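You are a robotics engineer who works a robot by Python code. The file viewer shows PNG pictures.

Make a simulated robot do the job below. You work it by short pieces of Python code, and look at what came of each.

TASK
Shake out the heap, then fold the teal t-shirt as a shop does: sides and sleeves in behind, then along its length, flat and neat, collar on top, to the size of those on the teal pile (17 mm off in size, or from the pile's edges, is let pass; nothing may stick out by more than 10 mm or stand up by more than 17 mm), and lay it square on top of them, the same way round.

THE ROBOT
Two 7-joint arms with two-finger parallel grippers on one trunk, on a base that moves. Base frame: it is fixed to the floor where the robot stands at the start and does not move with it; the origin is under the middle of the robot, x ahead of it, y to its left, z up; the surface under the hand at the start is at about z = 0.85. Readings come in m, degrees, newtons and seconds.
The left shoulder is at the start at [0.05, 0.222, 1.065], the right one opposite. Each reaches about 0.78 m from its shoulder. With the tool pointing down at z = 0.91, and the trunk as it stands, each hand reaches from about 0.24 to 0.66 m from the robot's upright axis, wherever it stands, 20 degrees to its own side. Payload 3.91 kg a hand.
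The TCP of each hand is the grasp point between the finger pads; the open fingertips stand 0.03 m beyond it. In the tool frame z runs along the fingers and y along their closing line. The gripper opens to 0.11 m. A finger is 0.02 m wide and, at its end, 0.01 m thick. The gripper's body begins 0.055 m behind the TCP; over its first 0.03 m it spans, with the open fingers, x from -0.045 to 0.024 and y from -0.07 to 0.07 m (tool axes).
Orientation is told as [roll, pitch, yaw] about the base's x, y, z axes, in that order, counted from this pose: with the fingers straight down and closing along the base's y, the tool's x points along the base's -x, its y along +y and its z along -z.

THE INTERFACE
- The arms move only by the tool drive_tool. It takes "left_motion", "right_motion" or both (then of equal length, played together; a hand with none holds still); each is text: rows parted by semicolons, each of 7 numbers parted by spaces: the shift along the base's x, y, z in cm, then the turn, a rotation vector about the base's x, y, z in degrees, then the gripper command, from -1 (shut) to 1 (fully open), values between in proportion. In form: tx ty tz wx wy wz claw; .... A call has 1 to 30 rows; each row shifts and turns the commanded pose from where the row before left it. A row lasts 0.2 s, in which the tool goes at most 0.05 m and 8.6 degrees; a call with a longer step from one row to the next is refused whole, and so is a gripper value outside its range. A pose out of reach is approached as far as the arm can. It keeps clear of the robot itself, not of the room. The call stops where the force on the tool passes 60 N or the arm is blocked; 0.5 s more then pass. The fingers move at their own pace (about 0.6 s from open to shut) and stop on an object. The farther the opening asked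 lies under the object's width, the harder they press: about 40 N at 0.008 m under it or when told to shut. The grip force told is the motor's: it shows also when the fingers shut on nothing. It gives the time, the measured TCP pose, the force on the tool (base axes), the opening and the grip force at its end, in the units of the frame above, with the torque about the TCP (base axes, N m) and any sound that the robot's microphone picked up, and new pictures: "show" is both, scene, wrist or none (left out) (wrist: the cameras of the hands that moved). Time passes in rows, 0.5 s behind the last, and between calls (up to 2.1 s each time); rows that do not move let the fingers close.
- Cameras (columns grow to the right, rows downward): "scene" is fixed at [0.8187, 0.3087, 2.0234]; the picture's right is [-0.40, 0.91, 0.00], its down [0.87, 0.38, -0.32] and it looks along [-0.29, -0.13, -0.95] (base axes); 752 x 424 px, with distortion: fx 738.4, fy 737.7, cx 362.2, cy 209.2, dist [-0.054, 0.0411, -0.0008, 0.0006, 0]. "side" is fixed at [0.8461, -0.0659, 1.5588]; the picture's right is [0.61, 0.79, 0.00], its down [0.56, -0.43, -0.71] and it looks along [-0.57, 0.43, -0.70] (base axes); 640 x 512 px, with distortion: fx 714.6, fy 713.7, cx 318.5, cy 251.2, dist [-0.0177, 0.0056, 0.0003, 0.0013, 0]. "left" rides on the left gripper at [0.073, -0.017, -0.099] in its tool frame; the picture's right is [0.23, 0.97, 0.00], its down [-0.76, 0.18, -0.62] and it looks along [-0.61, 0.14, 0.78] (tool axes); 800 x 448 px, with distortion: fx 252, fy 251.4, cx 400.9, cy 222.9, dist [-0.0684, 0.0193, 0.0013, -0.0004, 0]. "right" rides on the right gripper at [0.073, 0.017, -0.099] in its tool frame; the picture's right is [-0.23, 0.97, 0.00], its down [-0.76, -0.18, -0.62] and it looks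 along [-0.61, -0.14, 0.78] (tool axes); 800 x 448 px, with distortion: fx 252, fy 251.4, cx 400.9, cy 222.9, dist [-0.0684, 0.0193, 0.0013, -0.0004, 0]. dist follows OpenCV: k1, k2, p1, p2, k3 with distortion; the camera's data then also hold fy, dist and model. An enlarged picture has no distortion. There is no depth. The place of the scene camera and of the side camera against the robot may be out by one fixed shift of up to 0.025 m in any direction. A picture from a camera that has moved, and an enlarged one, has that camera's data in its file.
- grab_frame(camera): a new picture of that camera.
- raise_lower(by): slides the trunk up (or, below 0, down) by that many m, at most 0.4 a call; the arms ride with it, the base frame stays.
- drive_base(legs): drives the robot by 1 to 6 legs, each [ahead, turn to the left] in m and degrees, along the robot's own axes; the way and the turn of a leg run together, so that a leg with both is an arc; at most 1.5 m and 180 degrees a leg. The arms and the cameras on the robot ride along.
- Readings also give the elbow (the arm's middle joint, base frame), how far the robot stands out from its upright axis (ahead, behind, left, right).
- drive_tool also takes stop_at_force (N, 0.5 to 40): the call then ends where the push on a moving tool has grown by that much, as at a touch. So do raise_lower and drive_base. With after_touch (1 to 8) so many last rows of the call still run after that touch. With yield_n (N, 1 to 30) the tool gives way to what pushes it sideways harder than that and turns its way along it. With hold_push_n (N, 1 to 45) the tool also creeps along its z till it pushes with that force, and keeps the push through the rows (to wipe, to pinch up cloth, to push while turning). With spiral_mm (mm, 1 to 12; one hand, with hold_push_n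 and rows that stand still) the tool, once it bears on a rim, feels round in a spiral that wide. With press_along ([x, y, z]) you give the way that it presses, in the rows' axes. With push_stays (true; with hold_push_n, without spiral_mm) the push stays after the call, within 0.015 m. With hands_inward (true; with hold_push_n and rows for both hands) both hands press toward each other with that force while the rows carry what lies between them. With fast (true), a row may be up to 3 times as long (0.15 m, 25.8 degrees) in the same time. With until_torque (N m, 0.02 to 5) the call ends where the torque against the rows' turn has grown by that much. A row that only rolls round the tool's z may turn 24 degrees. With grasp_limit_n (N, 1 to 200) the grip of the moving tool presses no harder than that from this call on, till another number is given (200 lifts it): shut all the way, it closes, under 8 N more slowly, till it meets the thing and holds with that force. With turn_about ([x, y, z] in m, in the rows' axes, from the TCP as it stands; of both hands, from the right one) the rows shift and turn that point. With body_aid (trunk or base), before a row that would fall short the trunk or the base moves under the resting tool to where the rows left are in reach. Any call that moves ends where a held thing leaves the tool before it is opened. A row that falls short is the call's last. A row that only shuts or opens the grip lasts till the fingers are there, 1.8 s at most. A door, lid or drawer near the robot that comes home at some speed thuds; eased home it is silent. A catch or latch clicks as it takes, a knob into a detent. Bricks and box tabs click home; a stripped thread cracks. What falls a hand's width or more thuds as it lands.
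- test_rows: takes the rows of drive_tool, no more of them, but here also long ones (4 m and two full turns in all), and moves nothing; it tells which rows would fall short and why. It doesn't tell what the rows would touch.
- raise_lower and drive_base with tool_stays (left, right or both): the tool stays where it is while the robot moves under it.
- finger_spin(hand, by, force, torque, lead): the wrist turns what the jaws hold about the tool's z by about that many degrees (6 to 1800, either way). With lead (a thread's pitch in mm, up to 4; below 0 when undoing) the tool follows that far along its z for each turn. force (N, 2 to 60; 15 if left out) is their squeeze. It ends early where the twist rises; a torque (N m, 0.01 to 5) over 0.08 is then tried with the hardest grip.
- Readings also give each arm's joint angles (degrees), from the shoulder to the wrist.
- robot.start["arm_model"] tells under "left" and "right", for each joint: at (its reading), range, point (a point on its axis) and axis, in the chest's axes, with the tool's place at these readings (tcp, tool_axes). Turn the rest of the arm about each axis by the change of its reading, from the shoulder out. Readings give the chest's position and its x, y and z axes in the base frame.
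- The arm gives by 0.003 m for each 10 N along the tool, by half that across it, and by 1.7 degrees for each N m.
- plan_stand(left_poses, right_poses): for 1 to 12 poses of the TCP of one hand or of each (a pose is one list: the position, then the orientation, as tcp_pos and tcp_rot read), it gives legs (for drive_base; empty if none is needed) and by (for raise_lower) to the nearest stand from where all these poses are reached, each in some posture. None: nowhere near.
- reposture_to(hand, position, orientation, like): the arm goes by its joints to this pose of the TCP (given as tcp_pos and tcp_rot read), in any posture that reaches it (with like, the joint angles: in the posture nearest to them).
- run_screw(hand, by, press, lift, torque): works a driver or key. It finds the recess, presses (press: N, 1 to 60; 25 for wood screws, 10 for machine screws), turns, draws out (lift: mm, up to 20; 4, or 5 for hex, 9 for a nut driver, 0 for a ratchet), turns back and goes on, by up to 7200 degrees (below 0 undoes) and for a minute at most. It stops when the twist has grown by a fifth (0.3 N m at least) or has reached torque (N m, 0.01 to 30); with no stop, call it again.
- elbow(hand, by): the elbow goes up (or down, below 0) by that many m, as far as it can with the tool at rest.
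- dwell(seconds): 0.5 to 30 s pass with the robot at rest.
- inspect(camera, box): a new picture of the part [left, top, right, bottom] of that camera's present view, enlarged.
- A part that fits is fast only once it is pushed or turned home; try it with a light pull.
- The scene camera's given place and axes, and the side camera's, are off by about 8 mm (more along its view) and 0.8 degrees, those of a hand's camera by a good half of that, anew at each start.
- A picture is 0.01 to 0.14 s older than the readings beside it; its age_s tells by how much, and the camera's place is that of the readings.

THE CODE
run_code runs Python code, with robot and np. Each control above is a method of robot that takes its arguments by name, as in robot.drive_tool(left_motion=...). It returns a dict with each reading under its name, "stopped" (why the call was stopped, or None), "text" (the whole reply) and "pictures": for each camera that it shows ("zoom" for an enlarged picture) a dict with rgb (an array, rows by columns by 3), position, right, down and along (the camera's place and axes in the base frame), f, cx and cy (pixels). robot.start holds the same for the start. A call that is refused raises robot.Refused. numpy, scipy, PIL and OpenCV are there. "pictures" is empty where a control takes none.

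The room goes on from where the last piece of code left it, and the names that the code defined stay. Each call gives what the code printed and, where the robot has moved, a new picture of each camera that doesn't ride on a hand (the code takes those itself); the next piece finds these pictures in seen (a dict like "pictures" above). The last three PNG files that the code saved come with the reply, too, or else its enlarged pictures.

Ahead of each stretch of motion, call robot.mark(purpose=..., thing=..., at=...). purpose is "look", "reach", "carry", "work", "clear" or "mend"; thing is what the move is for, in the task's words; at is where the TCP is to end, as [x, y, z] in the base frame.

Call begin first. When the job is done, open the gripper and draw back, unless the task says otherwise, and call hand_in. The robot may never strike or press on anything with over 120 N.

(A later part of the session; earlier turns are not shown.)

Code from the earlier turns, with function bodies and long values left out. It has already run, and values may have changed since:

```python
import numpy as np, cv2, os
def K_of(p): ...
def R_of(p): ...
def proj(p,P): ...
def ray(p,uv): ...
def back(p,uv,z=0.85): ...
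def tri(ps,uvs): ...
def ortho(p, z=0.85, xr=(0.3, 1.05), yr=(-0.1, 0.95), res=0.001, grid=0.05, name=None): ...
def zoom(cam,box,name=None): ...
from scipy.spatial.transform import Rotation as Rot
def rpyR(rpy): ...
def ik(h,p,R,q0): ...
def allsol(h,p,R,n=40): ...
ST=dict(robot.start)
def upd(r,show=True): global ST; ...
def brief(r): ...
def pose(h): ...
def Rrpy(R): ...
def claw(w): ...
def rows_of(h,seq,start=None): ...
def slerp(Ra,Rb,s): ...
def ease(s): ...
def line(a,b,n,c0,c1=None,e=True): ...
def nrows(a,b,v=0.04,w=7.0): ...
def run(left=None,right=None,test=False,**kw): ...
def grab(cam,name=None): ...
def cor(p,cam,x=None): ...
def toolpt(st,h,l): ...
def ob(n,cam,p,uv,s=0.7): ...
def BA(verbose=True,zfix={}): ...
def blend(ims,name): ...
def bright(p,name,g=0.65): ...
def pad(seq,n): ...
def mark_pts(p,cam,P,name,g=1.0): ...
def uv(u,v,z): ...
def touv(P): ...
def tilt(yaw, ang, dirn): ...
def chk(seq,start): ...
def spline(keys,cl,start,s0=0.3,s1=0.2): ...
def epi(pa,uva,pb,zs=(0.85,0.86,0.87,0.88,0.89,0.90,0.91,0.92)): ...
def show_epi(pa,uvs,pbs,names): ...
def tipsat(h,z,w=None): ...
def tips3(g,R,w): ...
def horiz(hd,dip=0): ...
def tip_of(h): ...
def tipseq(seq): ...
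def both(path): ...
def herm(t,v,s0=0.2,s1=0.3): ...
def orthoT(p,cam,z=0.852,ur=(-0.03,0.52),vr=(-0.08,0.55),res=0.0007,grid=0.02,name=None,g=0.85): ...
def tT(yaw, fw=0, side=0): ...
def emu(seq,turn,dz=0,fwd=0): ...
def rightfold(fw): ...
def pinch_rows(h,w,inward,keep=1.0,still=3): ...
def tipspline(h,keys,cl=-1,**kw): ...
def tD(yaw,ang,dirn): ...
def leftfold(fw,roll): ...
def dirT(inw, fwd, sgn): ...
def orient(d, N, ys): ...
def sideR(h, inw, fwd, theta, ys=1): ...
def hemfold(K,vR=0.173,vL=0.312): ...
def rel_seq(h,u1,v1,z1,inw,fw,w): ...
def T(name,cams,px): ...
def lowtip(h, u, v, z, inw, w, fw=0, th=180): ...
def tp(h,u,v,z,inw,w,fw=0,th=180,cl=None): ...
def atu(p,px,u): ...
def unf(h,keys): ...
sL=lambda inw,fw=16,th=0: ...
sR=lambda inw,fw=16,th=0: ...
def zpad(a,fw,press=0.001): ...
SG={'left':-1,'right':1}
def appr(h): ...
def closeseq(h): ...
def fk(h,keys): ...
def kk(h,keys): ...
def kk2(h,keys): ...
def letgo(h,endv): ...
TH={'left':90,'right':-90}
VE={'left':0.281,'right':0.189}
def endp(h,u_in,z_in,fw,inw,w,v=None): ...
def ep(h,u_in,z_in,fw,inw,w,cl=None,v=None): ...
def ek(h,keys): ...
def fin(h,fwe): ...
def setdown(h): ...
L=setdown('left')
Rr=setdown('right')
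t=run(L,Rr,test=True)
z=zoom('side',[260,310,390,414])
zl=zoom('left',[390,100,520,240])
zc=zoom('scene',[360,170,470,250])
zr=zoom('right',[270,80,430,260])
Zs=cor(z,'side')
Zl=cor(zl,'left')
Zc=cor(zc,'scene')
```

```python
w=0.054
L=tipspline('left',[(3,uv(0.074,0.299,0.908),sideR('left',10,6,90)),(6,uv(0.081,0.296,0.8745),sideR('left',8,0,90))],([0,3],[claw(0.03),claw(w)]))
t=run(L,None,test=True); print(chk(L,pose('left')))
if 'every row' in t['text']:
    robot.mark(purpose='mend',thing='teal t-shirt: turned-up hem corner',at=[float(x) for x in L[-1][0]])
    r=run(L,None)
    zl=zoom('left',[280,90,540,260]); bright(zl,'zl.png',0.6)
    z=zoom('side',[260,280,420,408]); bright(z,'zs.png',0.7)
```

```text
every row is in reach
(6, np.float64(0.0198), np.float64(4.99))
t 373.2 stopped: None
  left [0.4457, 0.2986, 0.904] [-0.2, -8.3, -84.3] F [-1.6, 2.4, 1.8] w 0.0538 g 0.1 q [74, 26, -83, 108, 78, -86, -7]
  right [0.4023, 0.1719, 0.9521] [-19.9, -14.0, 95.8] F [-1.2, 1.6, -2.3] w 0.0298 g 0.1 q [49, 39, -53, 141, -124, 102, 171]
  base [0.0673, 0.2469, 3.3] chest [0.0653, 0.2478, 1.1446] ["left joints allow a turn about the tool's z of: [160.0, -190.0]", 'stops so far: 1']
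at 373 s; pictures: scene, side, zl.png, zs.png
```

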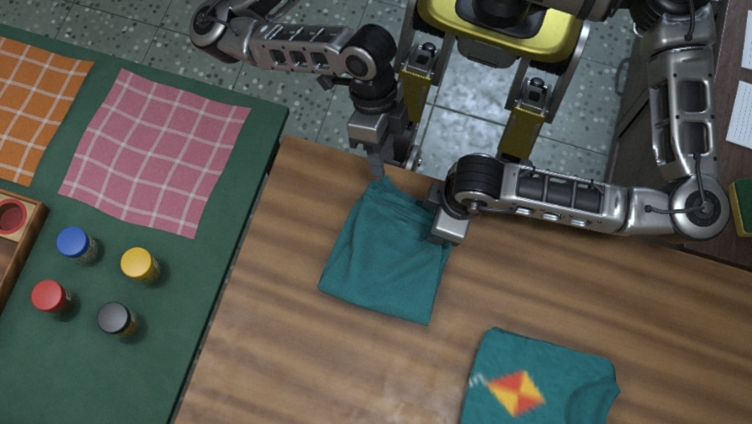

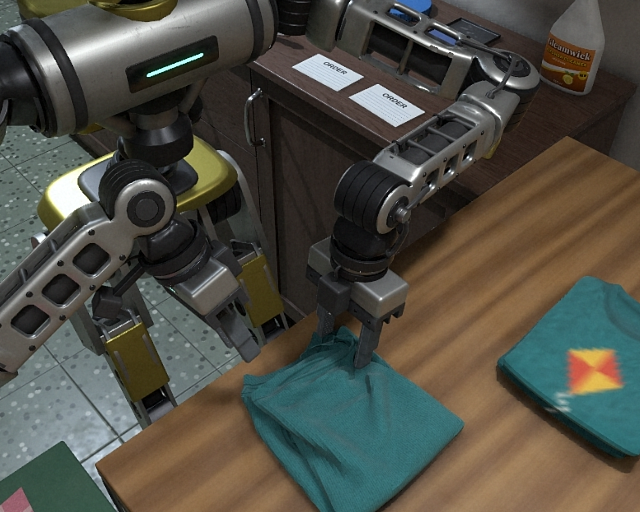

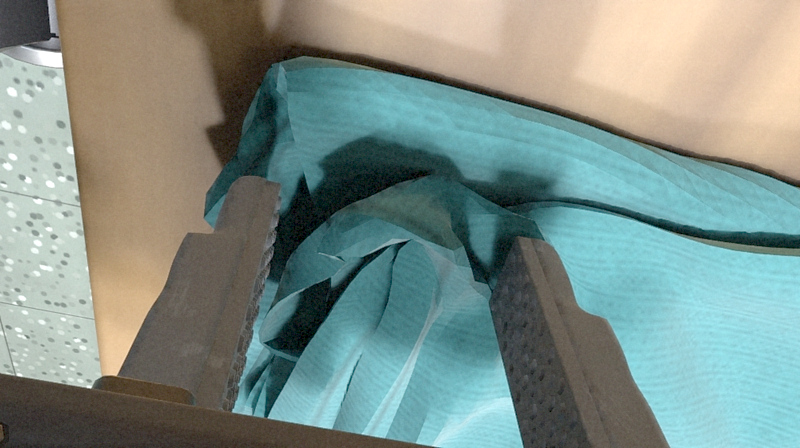

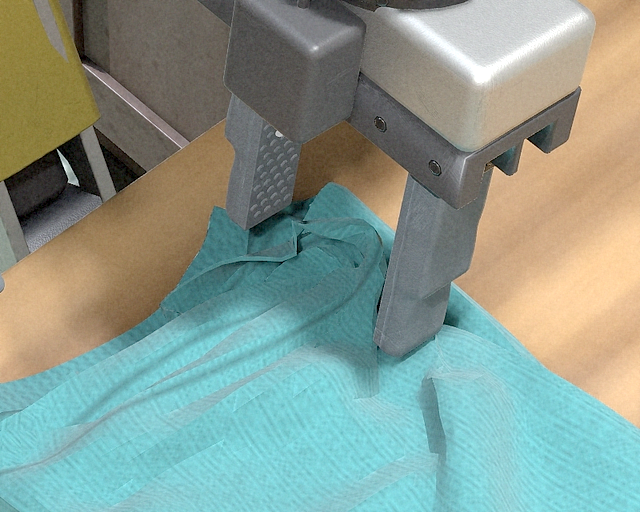

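```python
Rv=sideR('left',8,0,90)
L=tipseq([(uv(c_,0.296,0.8735),Rv,cl_) for c_,cl_ in [(0.077,claw(0.044)),(0.073,claw(0.033)),(0.070,claw(0.023)),(0.067,claw(0.0135)),(0.066,-1),(0.066,-1),(0.066,-1)]])
L2=tipseq(spline([(3,uv(0.065,0.297,0.880),sideR('left',9,20,90)),(6,uv(0.064,0.298,0.876),sideR('left',10,42,90))],-1,(uv(0.066,0.296,0.8735),Rv)))
t=run(L+L2,None,test=True); print(chk(L+L2,pose('left')))
if 'every row' in t['text']:
    r=run(L+L2,None)
    zl=zoom('left',[280,70,600,270]); bright(zl,'zl.png',0.6)
    z=zoom('side',[240,290,420,434]); bright(z,'zs.png',0.7)
    zc=zoom('scene',[300,160,490,330]); o=orthoT(zc,'scene',z=0.868,ur=(0.0,0.27),vr=(0.10,0.37),res=0.0004,name='o_c.png',g=0.7)
```

```text
every row is in reach
(13, np.float64(0.0053), np.float64(7.34))
t 376.2 stopped: None
  left [0.4081, 0.2967, 0.8988] [42.2, -10.2, -83.7] F [0.4, -0.1, -1.5] w 0.0023 g 40.1 q [73, 22, -103, 134, 24, -100, 29]
  right [0.4023, 0.1718, 0.9522] [-19.9, -14.0, 95.8] F [-0.9, 1.0, -0.4] w 0.0298 g 0.1 q [49, 39, -53, 141, -124, 102, 171]
  base [0.0673, 0.2469, 3.3] chest [0.0652, 0.2478, 1.1434] ["left joints allow a turn about the tool's z of: [210.0, -210.0]", 'stops so far: 1']
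at 376 s; pictures: scene, side, zl.png, zs.png, o_c.png
```

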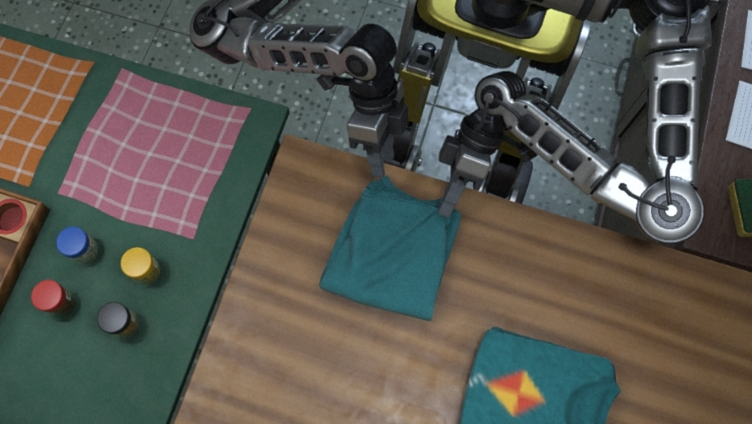

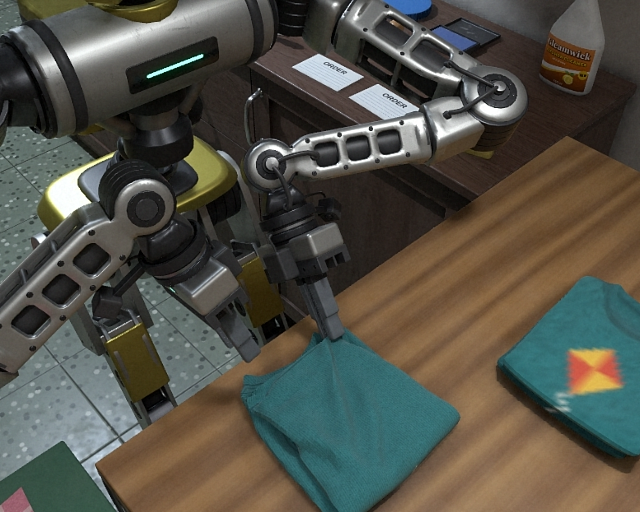

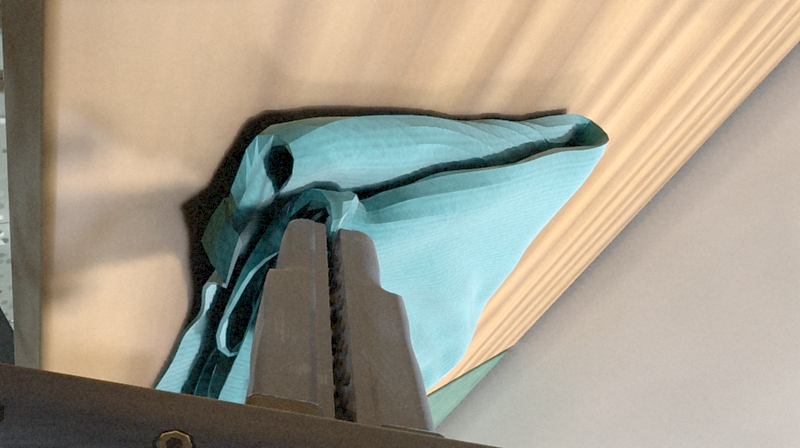

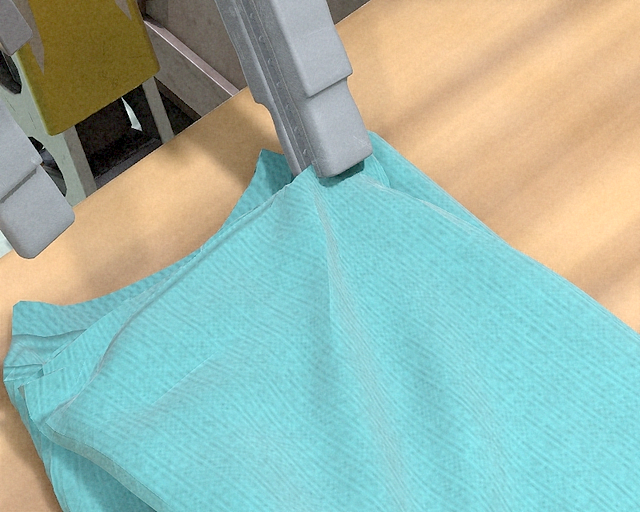

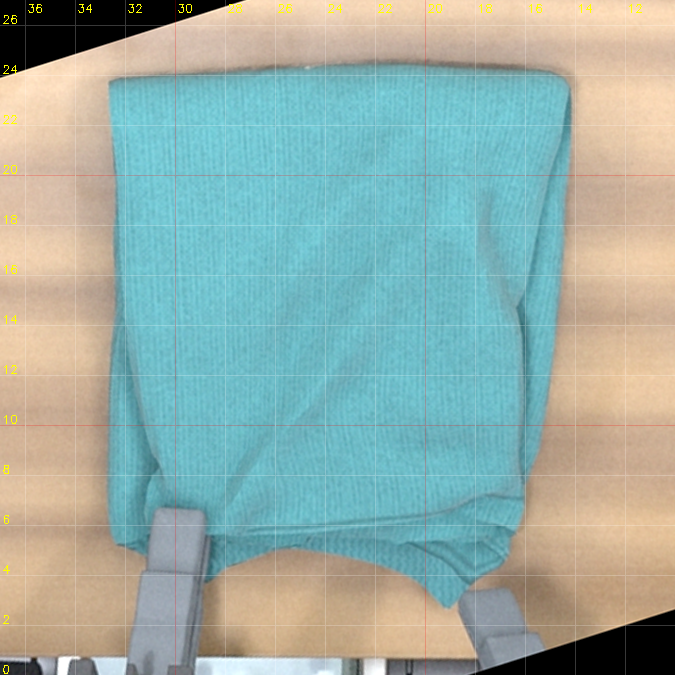

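```python
p,R=pose('left'); t0=tip_of('left'); t1=t0+uv(0.003,0,-0.001)-uv(0,0,0); d=R[:,2]
L=tipspline('left',[(1,t1,R),(2,t1,R),(3,t1,R),(6,t1+uv(-0.026,0,0.016)-uv(0,0,0),R),(9,uv(0.070,0.294,0.920),sideR('left',10,20,90)),(13,uv(0.143,0.287,0.897),sideR('left',7,0,90))],([0,1,2,6,11],[-1,-1,claw(0.015),claw(0.018),claw(0.04)]))
Rr=[(*pose('right'),claw(0.03))]*6+tipspline('right',[(3,uv(0.080,0.189,0.922),sideR('right',11,11,-90)),(7,uv(0.137,0.194,0.897),sideR('right',7,0,-90))],([0,4],[claw(0.03),claw(0.04)]))
t=run(L,Rr,test=True); print(chk(L,pose('left')),chk(Rr,pose('right')))
if 'every row' in t['text'] and chk(L,pose('left'))[2]<8.5:
    robot.mark(purpose='reach',thing='teal t-shirt: top of the folded packet',at=[float(x) for x in L[-1][0]])
    r=run(L,Rr)
    zl=zoom('left',[130,30,560,260]); bright(zl,'zl.png',0.65)
    zr=zoom('right',[240,30,670,260]); bright(zr,'zr.png',0.65)
    z=zoom('side',[205,290,465,498]); bright(z,'zs.png',0.75)
```

```text
every row is in reach
(13, np.float64(0.0268), np.float64(7.42)) (13, np.float64(0.0209), np.float64(3.14))
t 384.3 stopped: None
  left [0.5076, 0.2961, 0.9274] [-0.4, -6.9, -84.1] F [-1.0, 2.0, -0.9] w 0.0403 g 0.1 q [77, 20, -79, 92, 81, -90, -17]
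  right [0.5118, 0.1959, 0.9266] [-0.3, -7.0, 96.4] F [-0.6, 1.5, -0.7] w 0.0408 g 0.0 q [62, 25, -58, 99, -111, 104, 150]
  base [0.0673, 0.2469, 3.3] chest [0.065, 0.2479, 1.1445] ["left joints allow a turn about the tool's z of: [150.0, -200.0]", "right joints allow a turn about the tool's z of: [20.0, -320.0]", 'stops so far: 1']
at 384 s; pictures: scene, side, zl.png, zr.png, zs.png
```

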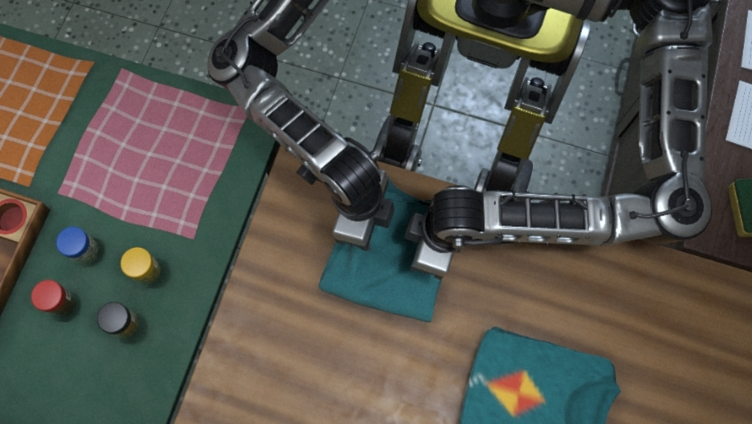

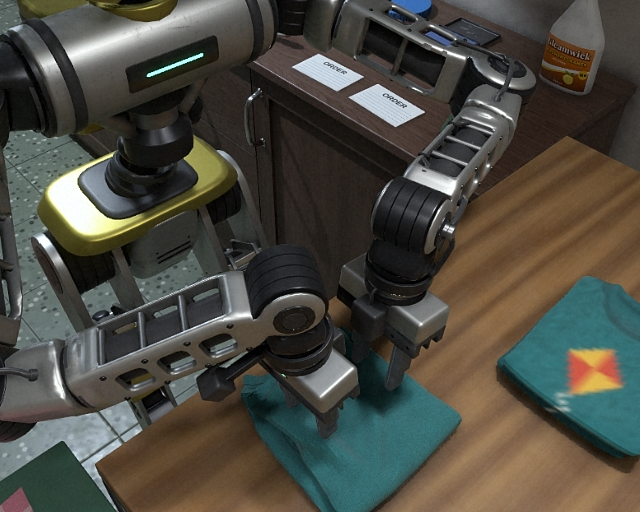

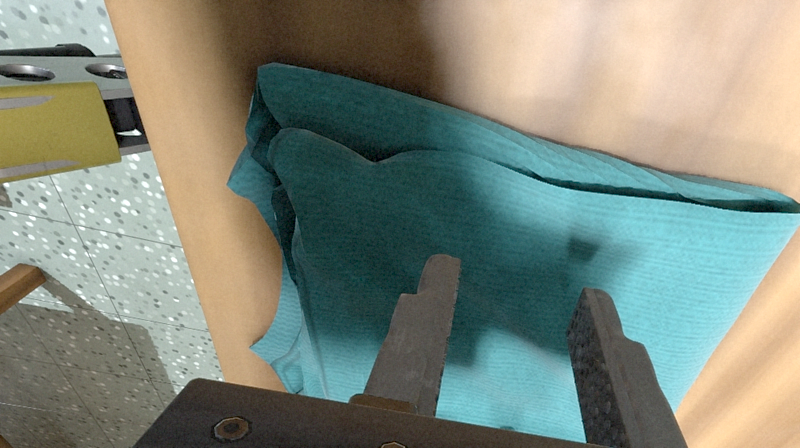

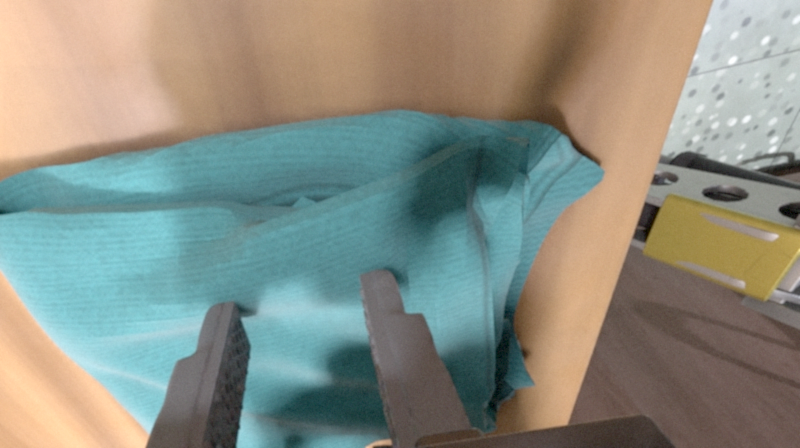

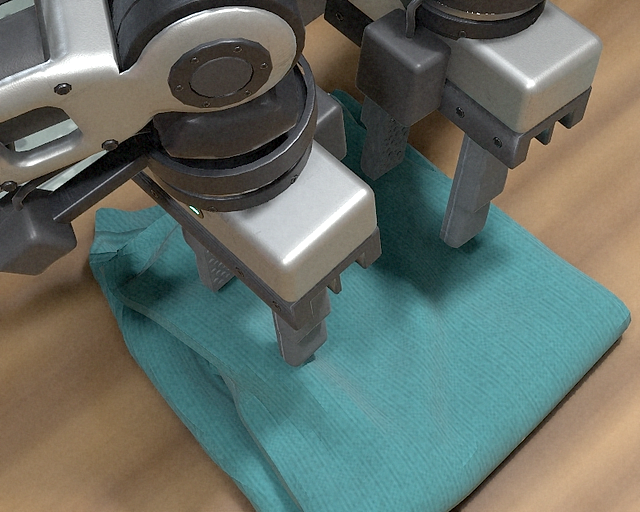

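```python
P0={'left':(0.143,0.287),'right':(0.137,0.194)}
D={h:tipspline(h,[(4,uv(*P0[h],0.8635),sideR(h,7,0,TH[h]))],claw(0.04)) for h in P0}
robot.mark(purpose='work',thing='teal t-shirt: slide the collar end over the table edge',at=[float(x) for x in uv(0.045,0.24,0.893)])
r=run(D['left']+[D['left'][-1]]*2,D['right']+[D['right'][-1]]*2,show='none')
print(ST.get('left_mean force'),ST.get('right_mean force'))
for h in P0: print(h,np.round(touv(tip_of(h)),4))
```

```text
t 385.9 stopped: None
  left [0.5074, 0.2961, 0.8932] [-0.1, -6.9, -84.1] F [-1.3, 2.2, 2.3] w 0.0403 g 0.1 q [74, 20, -81, 92, 77, -87, -18]
  right [0.5122, 0.1953, 0.8937] [-0.2, -7.0, 95.9] F [0.4, -0.7, 5.3] w 0.0377 g 0.1 q [58, 26, -60, 98, -114, 101, 149]
  base [0.0673, 0.2469, 3.3] chest [0.0651, 0.2478, 1.1444] ["left joints allow a turn about the tool's z of: [150.0, -200.0]", "right joints allow a turn about the tool's z of: [30.0, -320.0]", 'stops so far: 1']
[-1.37, 2.09, 2.13] [0.03, -0.28, 4.48]
left [0.142 0.287 0.863]
right [0.137 0.194 0.864]
at 386 s; pictures: scene, side
```

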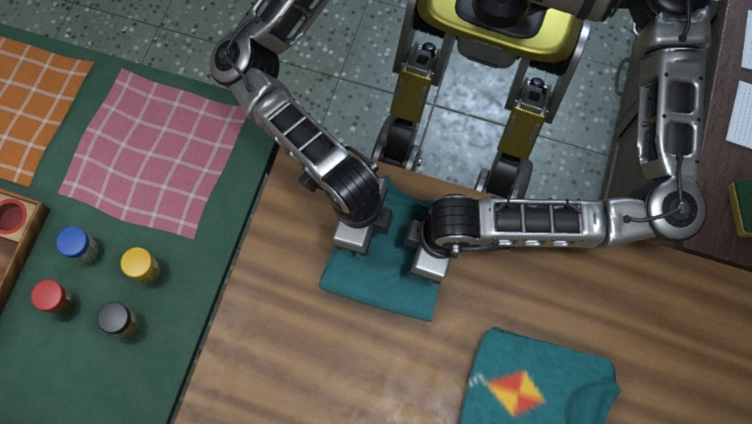

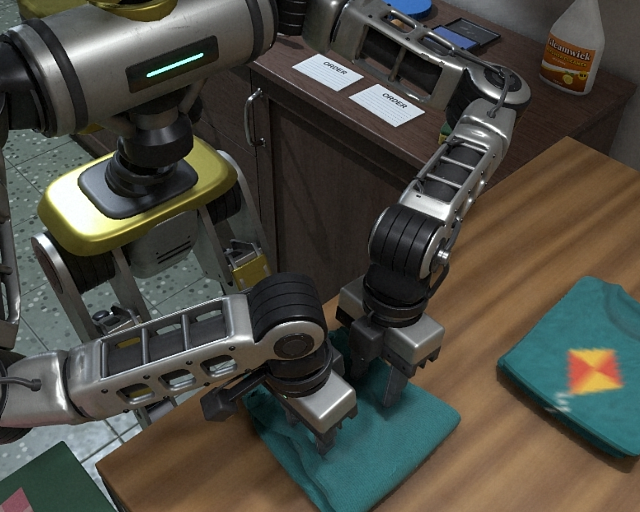

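```python
L=tipspline('left',[(1,uv(0.142,0.287,0.861),sideR('left',7,0,90)),(11,uv(0.044,0.287,0.861),sideR('left',7,0,86.2))],claw(0.04))
Rr=tipspline('right',[(1,uv(0.137,0.194,0.863),sideR('right',7,0,-90)),(11,uv(0.044,0.194,0.863),sideR('right',7,0,-86.2))],claw(0.04))
t=run(L,Rr,test=True); print(chk(L,pose('left')),chk(Rr,pose('right')))
if 'every row' in t['text']:
    r=run(L,Rr)
    zl=zoom('left',[130,30,560,260]); bright(zl,'zl.png',0.65)
    zr=zoom('right',[240,30,670,260]); bright(zr,'zr.png',0.65)
    z=zoom('side',[170,270,430,478]); bright(z,'zs.png',0.75)
```

```text
every row is in reach
(11, np.float64(0.0139), np.float64(0.38)) (11, np.float64(0.0134), np.float64(0.38))
t 388.8 stopped: None
  left [0.4095, 0.2856, 0.8907] [-0.2, -6.9, -80.2] F [1.0, 2.3, 2.7] w 0.0403 g 0.0 q [71, 24, -84, 114, 74, -89, 4]
  right [0.4204, 0.1854, 0.8932] [-0.2, -7.0, 99.7] F [0.9, 0.8, 1.2] w 0.0377 g 0.6 q [52, 32, -61, 119, -113, 103, 159]
  base [0.0673, 0.2469, 3.3] chest [0.0651, 0.2478, 1.1443] ["left joints allow a turn about the tool's z of: [180.0, -180.0]", "right joints allow a turn about the tool's z of: [20.0, -330.0]", 'stops so far: 1']
at 389 s; pictures: scene, side, zl.png, zr.png, zs.png
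```

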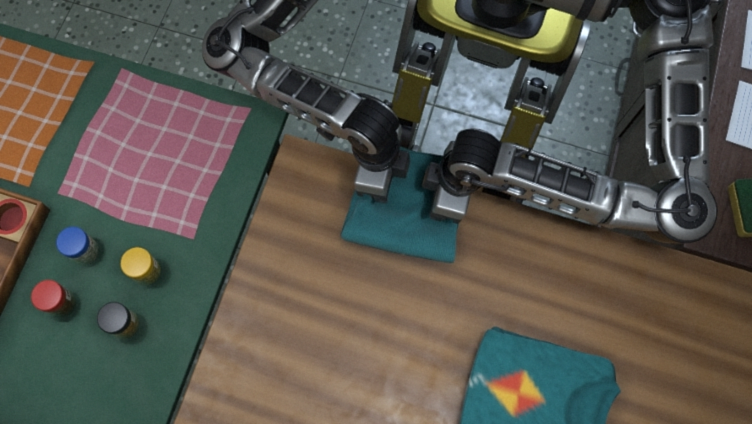

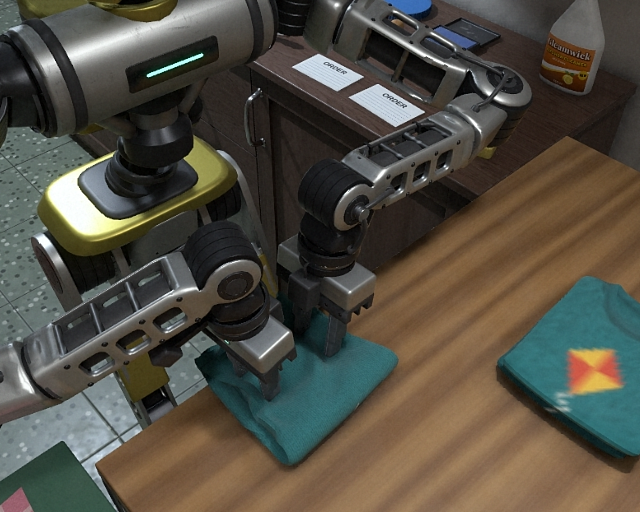

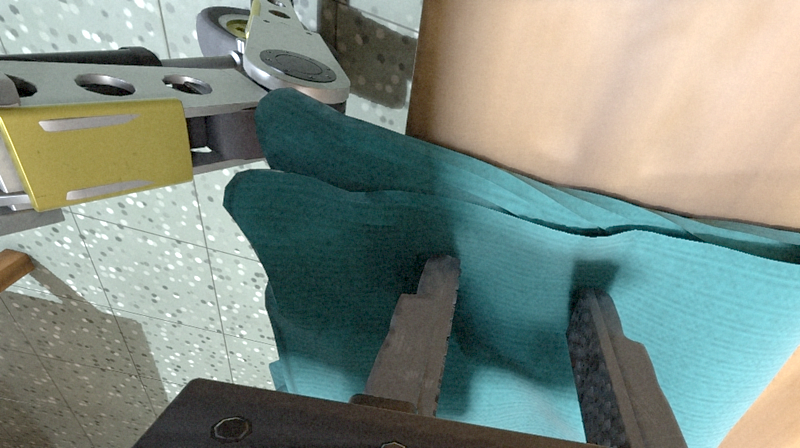

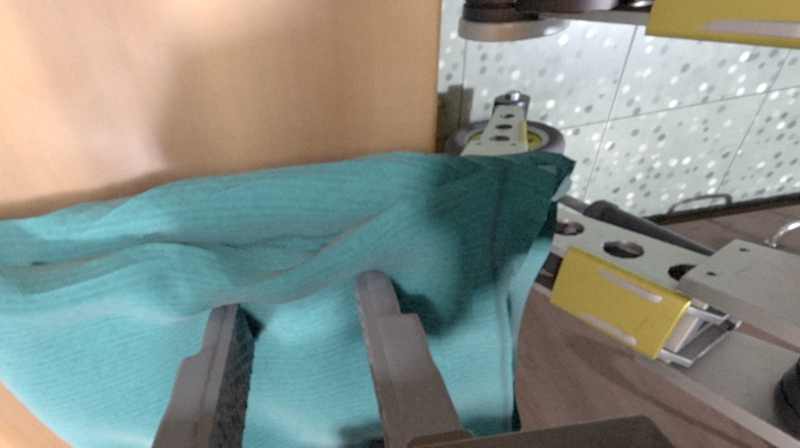

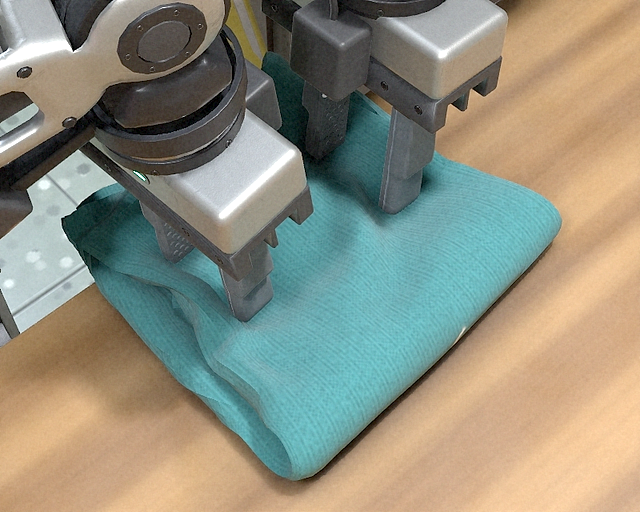

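```python
def Rz(a): return Rot.from_euler('z',a,degrees=True).as_matrix()
def base_now():
    c=np.array(ST['chest position']); return np.array([c[0],c[1],0.]),ST['robot x, y, heading'][2]
def emu2(seq,ub,vb,hd,dz=0):
    c0,h0=base_now(); c1=uv(ub,vb,0.); Q=Rz(h0-(hd+6))
    return [(c0+Q@(p-c1)-[0,0,dz],Q@R,cc) for p,R,cc in seq]
HALF=0.057
def pair(h,cu,cv,zz,psi,inw,fw,th,half=None):
    half=HALF if half is None else half
    a=np.radians(psi); s=-SG[h]*half
    return uv(cu-np.sin(a)*s,cv+np.cos(a)*s,zz),Rz(psi)@sideR(h,inw,fw,th)
def tq(x,cl=-1): return tipseq([(x[0],x[1],cl)])[0]
def plan(h,off,inL=50,inR=28,fwR=0,fwL=0):
    inw=inL if h=='left' else inR; fw=fwL if h=='left' else fwR
    o=off if h=='right' else 0
    pre=[]
    if h=='right' and off==0: ths=[-20,50,120,180]
    elif h=='right': ths=[-60,-40,-20,0]
    else: ths=[110,130,150,180]
    for i,th in enumerate(ths): pre.append(tq(pair(h,0.0,0.24,0.92,0,12+10*i,0,th,0.10)))
    pre.append(tq(pair(h,-0.017,0.24,0.86,0,50,0,180+o)))
    pre.append(tq(pair(h,0.05,0.24,0.98,0,48,0,135+o)))
    pre.append(tq(pair(h,0.14,0.24,1.08,0,45,0,90+o)))
    post=[tq(pair(h,0.305,0.395,1.085,90,inw,fw,90+o)),tq(pair(h,0.305,0.40,1.045,90,inw,fw,90+o)),tq(pair(h,0.305,0.47,1.03,90,inw,fw,62+o)),tq(pair(h,0.305,0.54,0.98,90,inw,fw,32+o)),tq(pair(h,0.305,0.575,0.905,90,inw,fw,0+o))]
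    return pre,post
import io,contextlib
def quiet(L,Rr):
    with contextlib.redirect_stdout(io.StringIO()): t=run(L,Rr,test=True)
    return t['text']
for off in (0,-180):
  for (ub,vb,hd) in [(-0.265,0.33,45),(-0.265,0.38,45),(-0.265,0.33,55),(-0.265,0.38,55),(-0.265,0.38,35)]:
    pl_,ql_=plan('left',off); pr_,qr_=plan('right',off)
    try: txt=quiet(pl_+emu2(ql_,ub,vb,hd),pr_+emu2(qr_,ub,vb,hd))
    except Exception as e: txt='ERR '+str(e)
    print(off,ub,vb,hd,[s[:130] for s in txt.split('\n')])
```

```text
0 -0.265 0.33 45 ['right hand would fall short: row 8, 10, 11, 12 (row 8: joint 3, 6 at its end (1 is at the shoulder); short by 0.016 m and 2.0 degr']
0 -0.265 0.38 45 ['left hand would fall short: row 8, 9, 10 (row 8: joint 2 at its end (1 is at the shoulder); short by 0.028 m and 3.0 degrees; the ', 'right hand would fall short: row 11, 12 (row 11: joint 3, 6 at its end (1 is at the shoulder); short by 0.065 m and 23.0 degrees; ']
0 -0.265 0.33 55 ['left hand would fall short: row 8, 9, 10 (row 8: joint 2 at its end (1 is at the shoulder); short by 0.042 m and 3.0 degrees; the ', 'right hand would fall short: row 11, 12 (row 11: joint 3 at its end (1 is at the shoulder); short by 0.024 m and 8.0 degrees; no c']
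0 -0.265 0.38 55 ['left hand would fall short: row 8, 9, 10, 11 (row 8: joint 2 at its end (1 is at the shoulder); short by 0.075 m and 5.0 degrees; ', 'right hand would fall short: row 8, 12 (row 8: joint 3, 6 at its end (1 is at the shoulder); short by 0.01 m and 1.0 degrees; no c']
0 -0.265 0.38 35 ['right hand would fall short: row 8, 9, 10, 11, 12 (row 8: joint 6 at its end (1 is at the shoulder); short by 0.041 m and 9.0 degr']
-180 -0.265 0.33 45 ['right hand would fall short: row 8, 10, 11, 12 (row 8: joint 3, 6 at its end (1 is at the shoulder); short by 0.02 m and 3.0 degre']
-180 -0.265 0.38 45 ['left hand would fall short: row 8, 9, 10 (row 8: joint 2 at its end (1 is at the shoulder); short by 0.028 m and 3.0 degrees; the ', 'right hand would fall short: row 8, 11, 12 (row 8: joint 3, 6 at its end (1 is at the shoulder); short by 0.006 m and 1.0 degrees;']
-180 -0.265 0.33 55 ['left hand would fall short: row 8, 9, 10 (row 8: joint 2 at its end (1 is at the shoulder); short by 0.042 m and 3.0 degrees; the ', 'right hand would fall short: row 11, 12 (row 11: joint 6 at its end (1 is at the shoulder); short by 0.03 m and 11.0 degrees; no c']
-180 -0.265 0.38 55 ['left hand would fall short: row 8, 9, 10, 11 (row 8: joint 2 at its end (1 is at the shoulder); short by 0.075 m and 5.0 degrees; ', 'right hand would fall short: row 8, 12 (row 8: joint 3, 6 at its end (1 is at the shoulder); short by 0.012 m and 1.0 degrees; no ']
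-180 -0.265 0.38 35 ['right hand would fall short: row 8, 9, 10, 11, 12 (row 8: joint 3, 6 at its end (1 is at the shoulder); short by 0.041 m and 9.0 d']
at 389 s; pictures: scene, side
```

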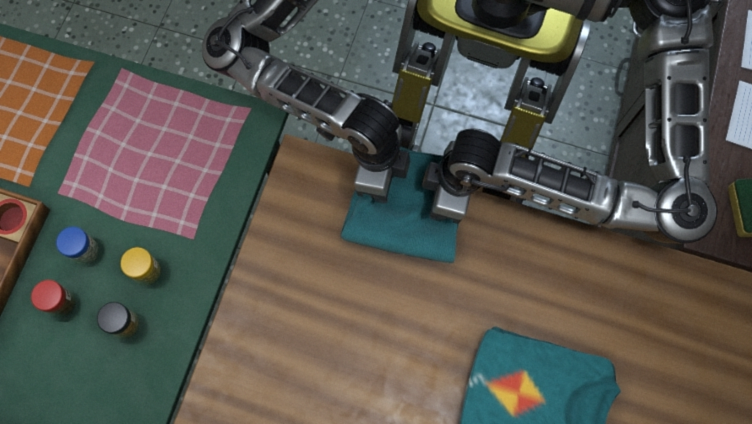

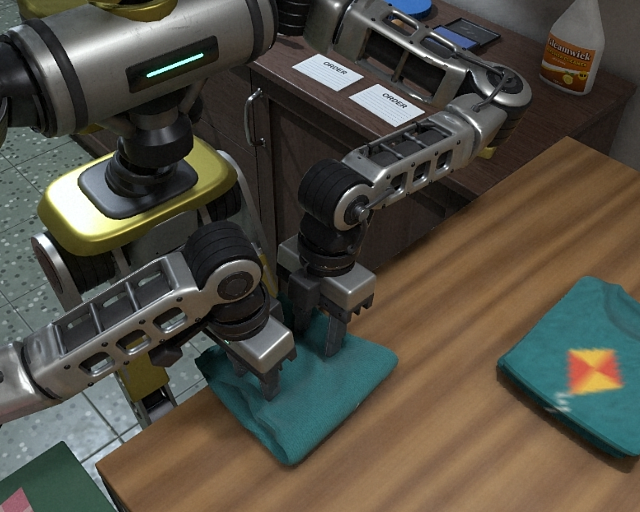

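```python
import time,re,itertools
for h in ['right']:
    print([ (j['range']) for j in robot.start['arm_model'][h]['joints']] if 'joints' in robot.start['arm_model'][h] else robot.start['arm_model'][h].keys())
t0_=time.time()
res=[]
for (ub,vb,hd),dz,(inR,fwR) in itertools.product([(-0.265,0.30,45),(-0.265,0.35,45),(-0.265,0.28,55),(-0.265,0.33,50)],(0,0.08),[(12,0),(20,12),(28,18)]):
    pr_,qr_=plan('right',0,inR=inR,fwR=fwR)
    txt=quiet(None,pr_+emu2(qr_,ub,vb,hd,dz))
    res.append((ub,vb,hd,dz,inR,fwR,txt[:120])); print(res[-1])
print(time.time()-t0_)
```

```text
dict_keys(['at', 'range', 'point', 'axis', 'slides', 'tcp', 'tool_axes'])
(-0.265, 0.3, 45, 0, 12, 0, 'right hand would fall short: row 11, 12 (row 11: the arm is stretched; short by 0.036 m and 12.0 degrees; no clear postu')
(-0.265, 0.3, 45, 0, 20, 12, 'right hand would fall short: row 11, 12 (row 11: the arm is stretched; short by 0.03 m and 10.0 degrees; no clear postur')
(-0.265, 0.3, 45, 0, 28, 18, 'right hand would fall short: row 11, 12 (row 11: the arm is stretched; short by 0.06 m and 21.0 degrees; no clear postur')
(-0.265, 0.3, 45, 0.08, 12, 0, 'right hand would fall short: row 11, 12 (row 11: the arm is stretched; short by 0.027 m and 9.0 degrees; no clear postur')
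(-0.265, 0.3, 45, 0.08, 20, 12, 'right hand would fall short: row 11, 12 (row 11: the arm is stretched; short by 0.026 m and 8.0 degrees; no clear postur')
(-0.265, 0.3, 45, 0.08, 28, 18, 'right hand would fall short: row 11, 12 (row 11: joint 4 at its end (1 is at the shoulder); short by 0.055 m and 19.0 de')
(-0.265, 0.35, 45, 0, 12, 0, 'right hand would fall short: row 12 (row 12: the arm is stretched; short by 0.016 m and 6.0 degrees; no clear posture re')
(-0.265, 0.35, 45, 0, 20, 12, 'right hand would fall short: row 12 (row 12: the arm is stretched; short by 0.011 m and 4.0 degrees; no clear posture re')
(-0.265, 0.35, 45, 0, 28, 18, 'right hand would fall short: row 12 (row 12: the arm is stretched; short by 0.063 m and 24.0 degrees; no clear posture r')
(-0.265, 0.35, 45, 0.08, 12, 0, 'right hand would fall short: row 12 (row 12: joint 4 at its end (1 is at the shoulder); short by 0.035 m and 13.0 degree')
(-0.265, 0.35, 45, 0.08, 20, 12, 'right hand would fall short: row 12 (row 12: the arm is stretched; short by 0.037 m and 14.0 degrees; no clear posture r')
(-0.265, 0.35, 45, 0.08, 28, 18, 'right hand would fall short: row 12 (row 12: the arm is stretched; short by 0.082 m and 32.0 degrees; no clear posture r')
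(-0.265, 0.28, 55, 0, 12, 0, 'right hand would fall short: row 12 (row 12: the arm is stretched; short by 0.04 m and 16.0 degrees; no clear posture re')
(-0.265, 0.28, 55, 0, 20, 12, 'right hand would fall short: row 12 (row 12: the arm is stretched; short by 0.021 m and 8.0 degrees; no clear posture re')
(-0.265, 0.28, 55, 0, 28, 18, 'right hand would fall short: row 12 (row 12: the arm is stretched; short by 0.063 m and 24.0 degrees; no clear posture r')
(-0.265, 0.28, 55, 0.08, 12, 0, 'right hand would fall short: row 12 (row 12: the arm is stretched; short by 0.051 m and 20.0 degrees; no clear posture r')
(-0.265, 0.28, 55, 0.08, 20, 12, 'right hand would fall short: row 12 (row 12: joint 4 at its end (1 is at the shoulder); short by 0.043 m and 16.0 degree')
(-0.265, 0.28, 55, 0.08, 28, 18, 'right hand would fall short: row 12 (row 12: the arm is stretched; short by 0.081 m and 31.0 degrees; no clear posture r')
(-0.265, 0.33, 50, 0, 12, 0, 'every row is in reach')
(-0.265, 0.33, 50, 0, 20, 12, 'every row is in reach')
(-0.265, 0.33, 50, 0, 28, 18, 'right hand would fall short: row 12 (row 12: the arm is stretched; short by 0.029 m and 11.0 degrees; no clear posture r')
(-0.265, 0.33, 50, 0.08, 12, 0, 'right hand would fall short: row 12 (row 12: the arm is stretched; short by 0.017 m and 7.0 degrees; the last pose is in')
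(-0.265, 0.33, 50, 0.08, 20, 12, 'right hand would fall short: row 12 (row 12: the arm is stretched; short by 0.018 m and 7.0 degrees; the last pose is in')
(-0.265, 0.33, 50, 0.08, 28, 18, 'right hand would fall short: row 12 (row 12: the arm is stretched; short by 0.057 m and 22.0 degrees; no clear posture r')
11.808838844299316
at 389 s; pictures: scene, side
```

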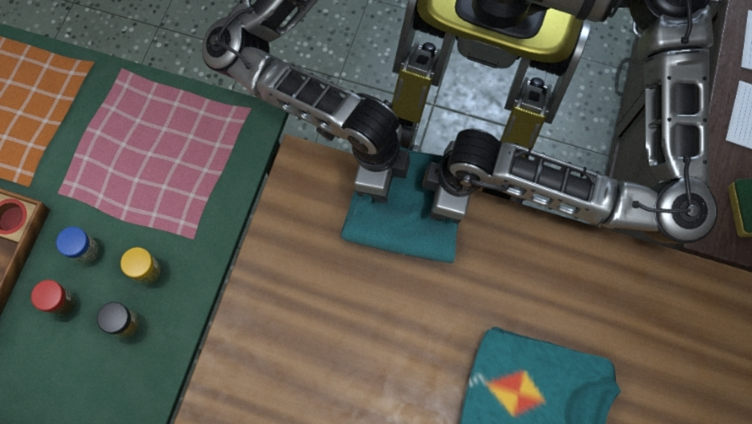

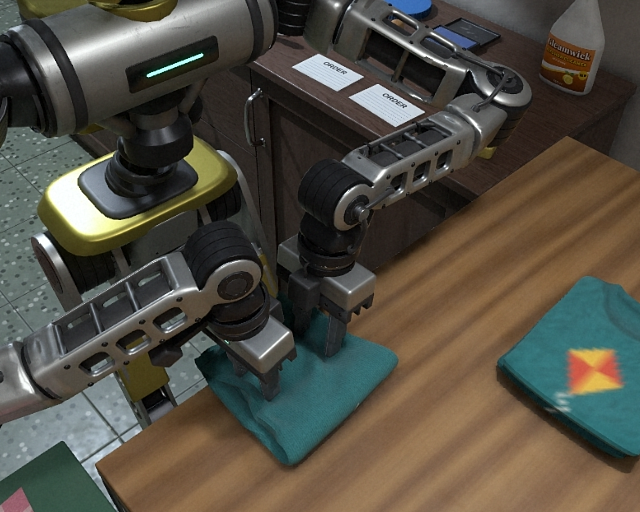

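```python
pl=grab('left'); pr=grab('right'); bright(pl,'l.png',0.7); bright(pr,'r.png',0.7)
za=zoom('scene',[350,0,650,230]); bright(za,'zc.png',0.6)
print(ST['stands out'])
am=robot.start['arm_model']['right']; print(am['range'],am['slides'])
```

```text
[0.41, 0.29, 0.38, 0.43]
[[-66.0, 170.0], [-23.0, 147.0], [-147.0, 147.0], [2.0, 144.0], [-164.0, 164.0], [-115.0, 115.0], [-172.0, 172.0]] [False, False, False, False, False, False, False]
at 389 s; pictures: l.png, r.png, zc.png
```

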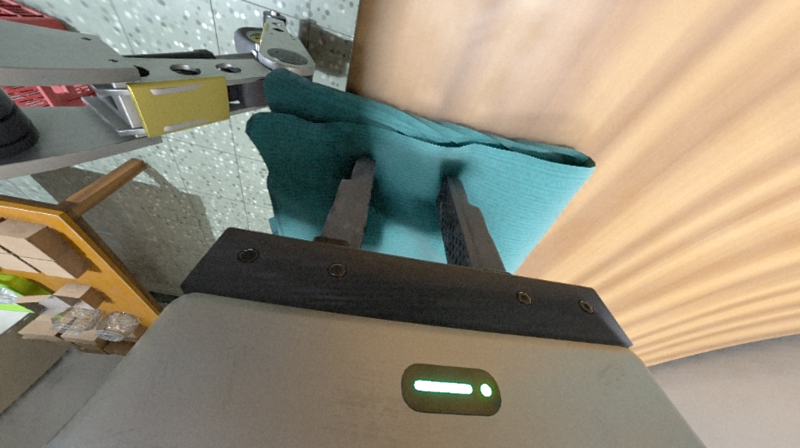

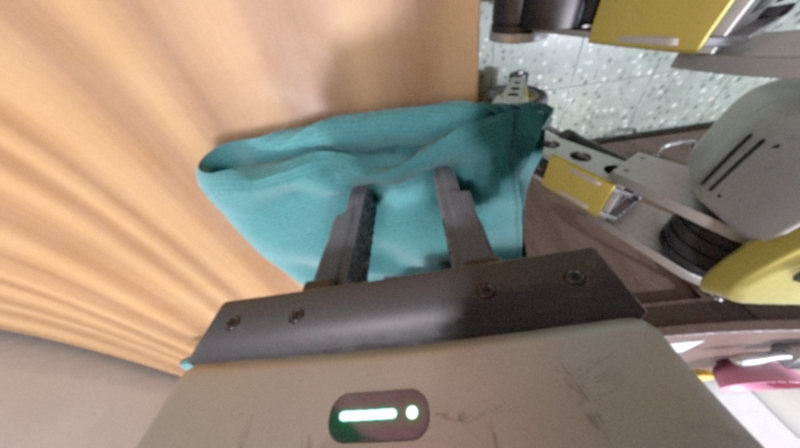

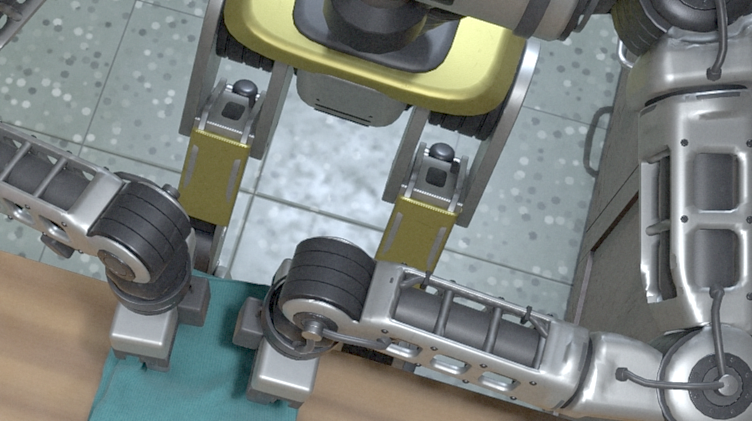

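```python
def plist(seq): return [[float(x) for x in p]+[float(x) for x in Rrpy(R)] for p,R,c in seq]
def post(h,inws,fws,o=0):
    ks=[(0.395,1.085,90),(0.47,1.03,62),(0.54,0.98,32),(0.575,0.905,0)]
    return [tq(pair(h,0.305,v,zz,90,i_,f_,th+o)) for (v,zz,th),i_,f_ in zip(ks,inws,fws)]
def stand_of(legs):
    x,y,hd=ST['robot x, y, heading']
    for a,tn in legs:
        n=50
        for i in range(n):
            hm=np.radians(hd+tn*(i+.5)/n); x+=a/n*np.cos(hm); y+=a/n*np.sin(hm)
        hd+=tn
    return np.round(touv(np.array([x,y,0]))[:2],3),round(hd-6,1)
for inR,fwR in [([35,30,28,25],[0,0,0,0]),([30,22,12,5],[0,0,0,5]),([45,45,45,45],[0,0,0,0]),([25,15,5,-5],[0,5,10,10])]:
    try:
        r_=robot.plan_stand(left_poses=plist(post('left',[50]*4,[0]*4)),right_poses=plist(post('right',inR,fwR)))
        print(inR,r_['text'][:300]); 
        if r_.get('legs') is not None: print(stand_of(r_['legs']),r_.get('by'))
    except Exception as e: print('ERR',e)
```

```text
[35, 30, 28, 25] legs: None
by: None
[30, 22, 12, 5] legs: None
by: None
[45, 45, 45, 45] legs: None
by: None
[25, 15, 5, -5] legs: None
by: None
at 389 s; pictures: scene, side
```

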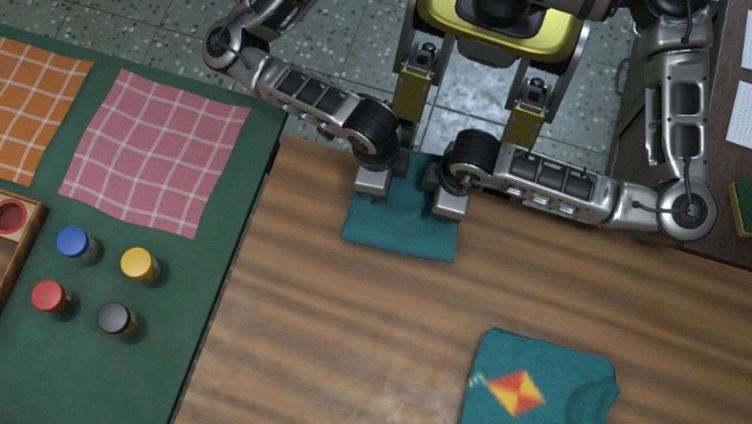

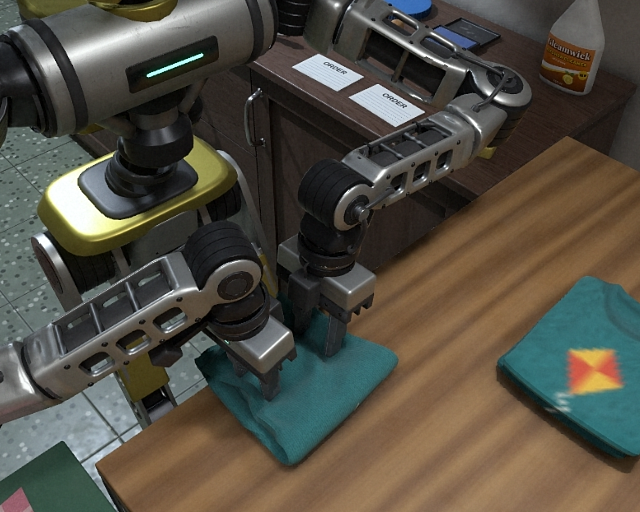

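```python
def ask(Lp=None,Rp=None,tag=''):
    a={}
    if Lp: a['left_poses']=plist(Lp)
    if Rp: a['right_poses']=plist(Rp)
    r_=robot.plan_stand(**a)
    print(tag,None if r_.get('legs') is None else (stand_of(r_['legs']),np.round(r_['legs'],2).tolist(),r_.get('by')))
for inR in (25,10,0,-10,-20,-30):
    ask(None,[tq(pair('right',0.305,0.575,0.905,90,inR,0,0))],'R final %d'%inR)
for inR in (0,-15):
    ask([tq(pair('left',0.305,0.575,0.905,90,50,0,0))],[tq(pair('right',0.305,0.575,0.905,90,inR,0,0))],'both final %d'%inR)
for inR in (30,10):
    ask([tq(pair('left',0.305,0.395,1.085,90,50,0,90))],[tq(pair('right',0.305,0.395,1.085,90,inR,0,90))],'both hang %d'%inR)
for u_ in (0.40,0.45,0.50):
    ask([tq((uv(u_,0.45,0.9),sideR('left',0,0,0)))],[tq((uv(u_,0.2,0.9),sideR('right',0,0,0)))],'straight %.2f'%u_)
```

```text
R final 25 ((array([-0.147,  0.356]), 87.3), [[0.0, 26.6], [0.17, 0.0], [0.0, 63.4]], -0.2)
R final 10 ((array([-0.222,  0.359]), 87.3), [[0.0, 45.0], [0.11, 0.0], [0.0, 45.0]], 0.0)
R final 0 ((array([-0.222,  0.359]), 57.3), [[0.0, 45.0], [0.11, 0.0], [0.0, 15.0]], 0.0)
R final -10 ((array([-0.222,  0.359]), 57.3), [[0.0, 45.0], [0.11, 0.0], [0.0, 15.0]], 0.0)
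R final -20 ((array([-0.297,  0.363]), 57.3), [[0.0, -90.0], [-0.08, 0.0], [0.0, 150.0]], 0.0)
R final -30 ((array([-0.297,  0.363]), 57.3), [[0.0, -90.0], [-0.08, 0.0], [0.0, 150.0]], 0.0)
both final 0 ((array([-0.147,  0.356]), 57.3), [[0.0, 26.6], [0.17, 0.0], [0.0, 33.4]], -0.2)
both final -15 ((array([-0.147,  0.356]), 57.3), [[0.0, 26.6], [0.17, 0.0], [0.0, 33.4]], -0.2)
both hang 30 ((array([-0.225,  0.284]), 57.3), [[0.08, 0.0], [0.0, 60.0]], 0.0)
both hang 10 ((array([-0.225,  0.284]), 57.3), [[0.08, 0.0], [0.0, 60.0]], 0.0)
straight 0.40 ((array([-0.147,  0.356]), -2.7), [[0.0, 26.6], [0.17, 0.0], [0.0, -26.6]], 0.0)
straight 0.45 None
straight 0.50 None
at 389 s; pictures: scene, side
```

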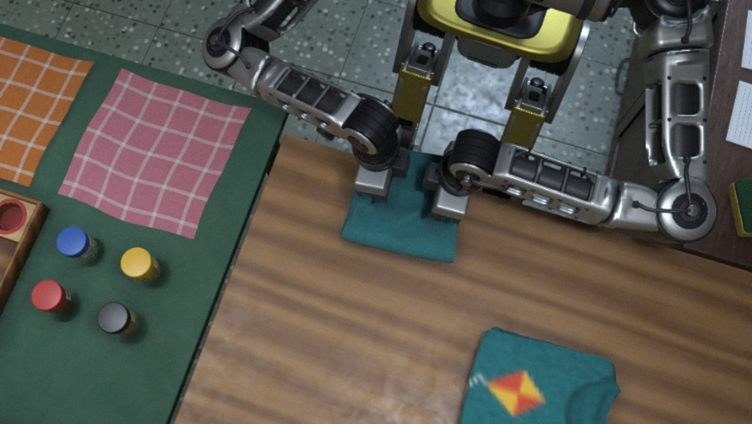

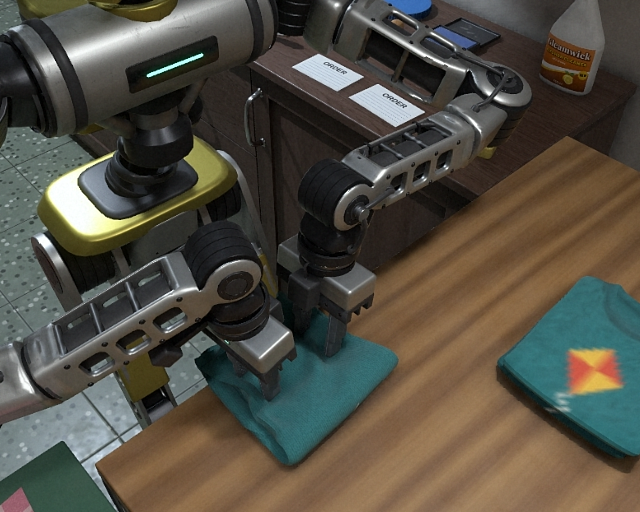

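```python
def post5(h,inws,fws,o=0,ext=0.0):
    ks=[(0.390,1.085,90),(0.40,1.045,90),(0.47,1.03,62),(0.54,0.98,32),(0.578+ext,0.900,0)]
    return [tq(pair(h,0.305,v,zz,90,i_,f_,th+o)) for (v,zz,th),i_,f_ in zip(ks,inws,fws)]
preL=plan('left',0)[0]; preR=plan('right',0)[0]
def short(txt): return ['OK' if 'every row' in s else re.sub(r'; (no clear|the last|it does).*','',s).replace(' would fall short','').replace(' (1 is at the shoulder)','')[:95] for s in txt.split('\n')]
for (ub,vb,hd) in [(-0.228,0.29,45),(-0.228,0.32,45),(-0.228,0.35,45),(-0.228,0.29,52),(-0.228,0.32,52),(-0.228,0.35,38),(-0.228,0.32,38)]:
    for inR in ([32,32,28,24,20],[30,30,22,15,10]):
        txt=quiet(preL+emu2(post5('left',[50]*5,[0]*5),ub,vb,hd),preR+emu2(post5('right',inR,[0,0,0,4,6]),ub,vb,hd))
        print(ub,vb,hd,inR[-1],short(txt))
```

```text
-0.228 0.29 45 20 ['right hand: row 10, 11, 12 (row 10: joint 6 at its end; short by 0.007 m and 3.0 degrees']
-0.228 0.29 45 10 ['OK']
-0.228 0.32 45 20 ['right hand: row 12 (row 12: the arm is stretched; short by 0.033 m and 12.0 degrees']
-0.228 0.32 45 10 ['OK']
-0.228 0.35 45 20 ['OK']
-0.228 0.35 45 10 ['OK']
-0.228 0.29 52 20 ['OK']
-0.228 0.29 52 10 ['OK']
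-0.228 0.32 52 20 ['OK']
-0.228 0.32 52 10 ['OK']
-0.228 0.35 38 20 ['right hand: row 8, 11, 12 (row 8: joint 3, 6 at its end; short by 0.009 m and 2.0 degrees']
-0.228 0.35 38 10 ['OK']
-0.228 0.32 38 20 ['right hand: row 8, 10, 11, 12 (row 8: joint 3, 6 at its end; short by 0.019 m and 4.0 degrees']
-0.228 0.32 38 10 ['right hand: row 8, 12 (row 8: joint 3, 6 at its end; short by 0.009 m and 2.0 degrees']
at 389 s; pictures: scene, side
```

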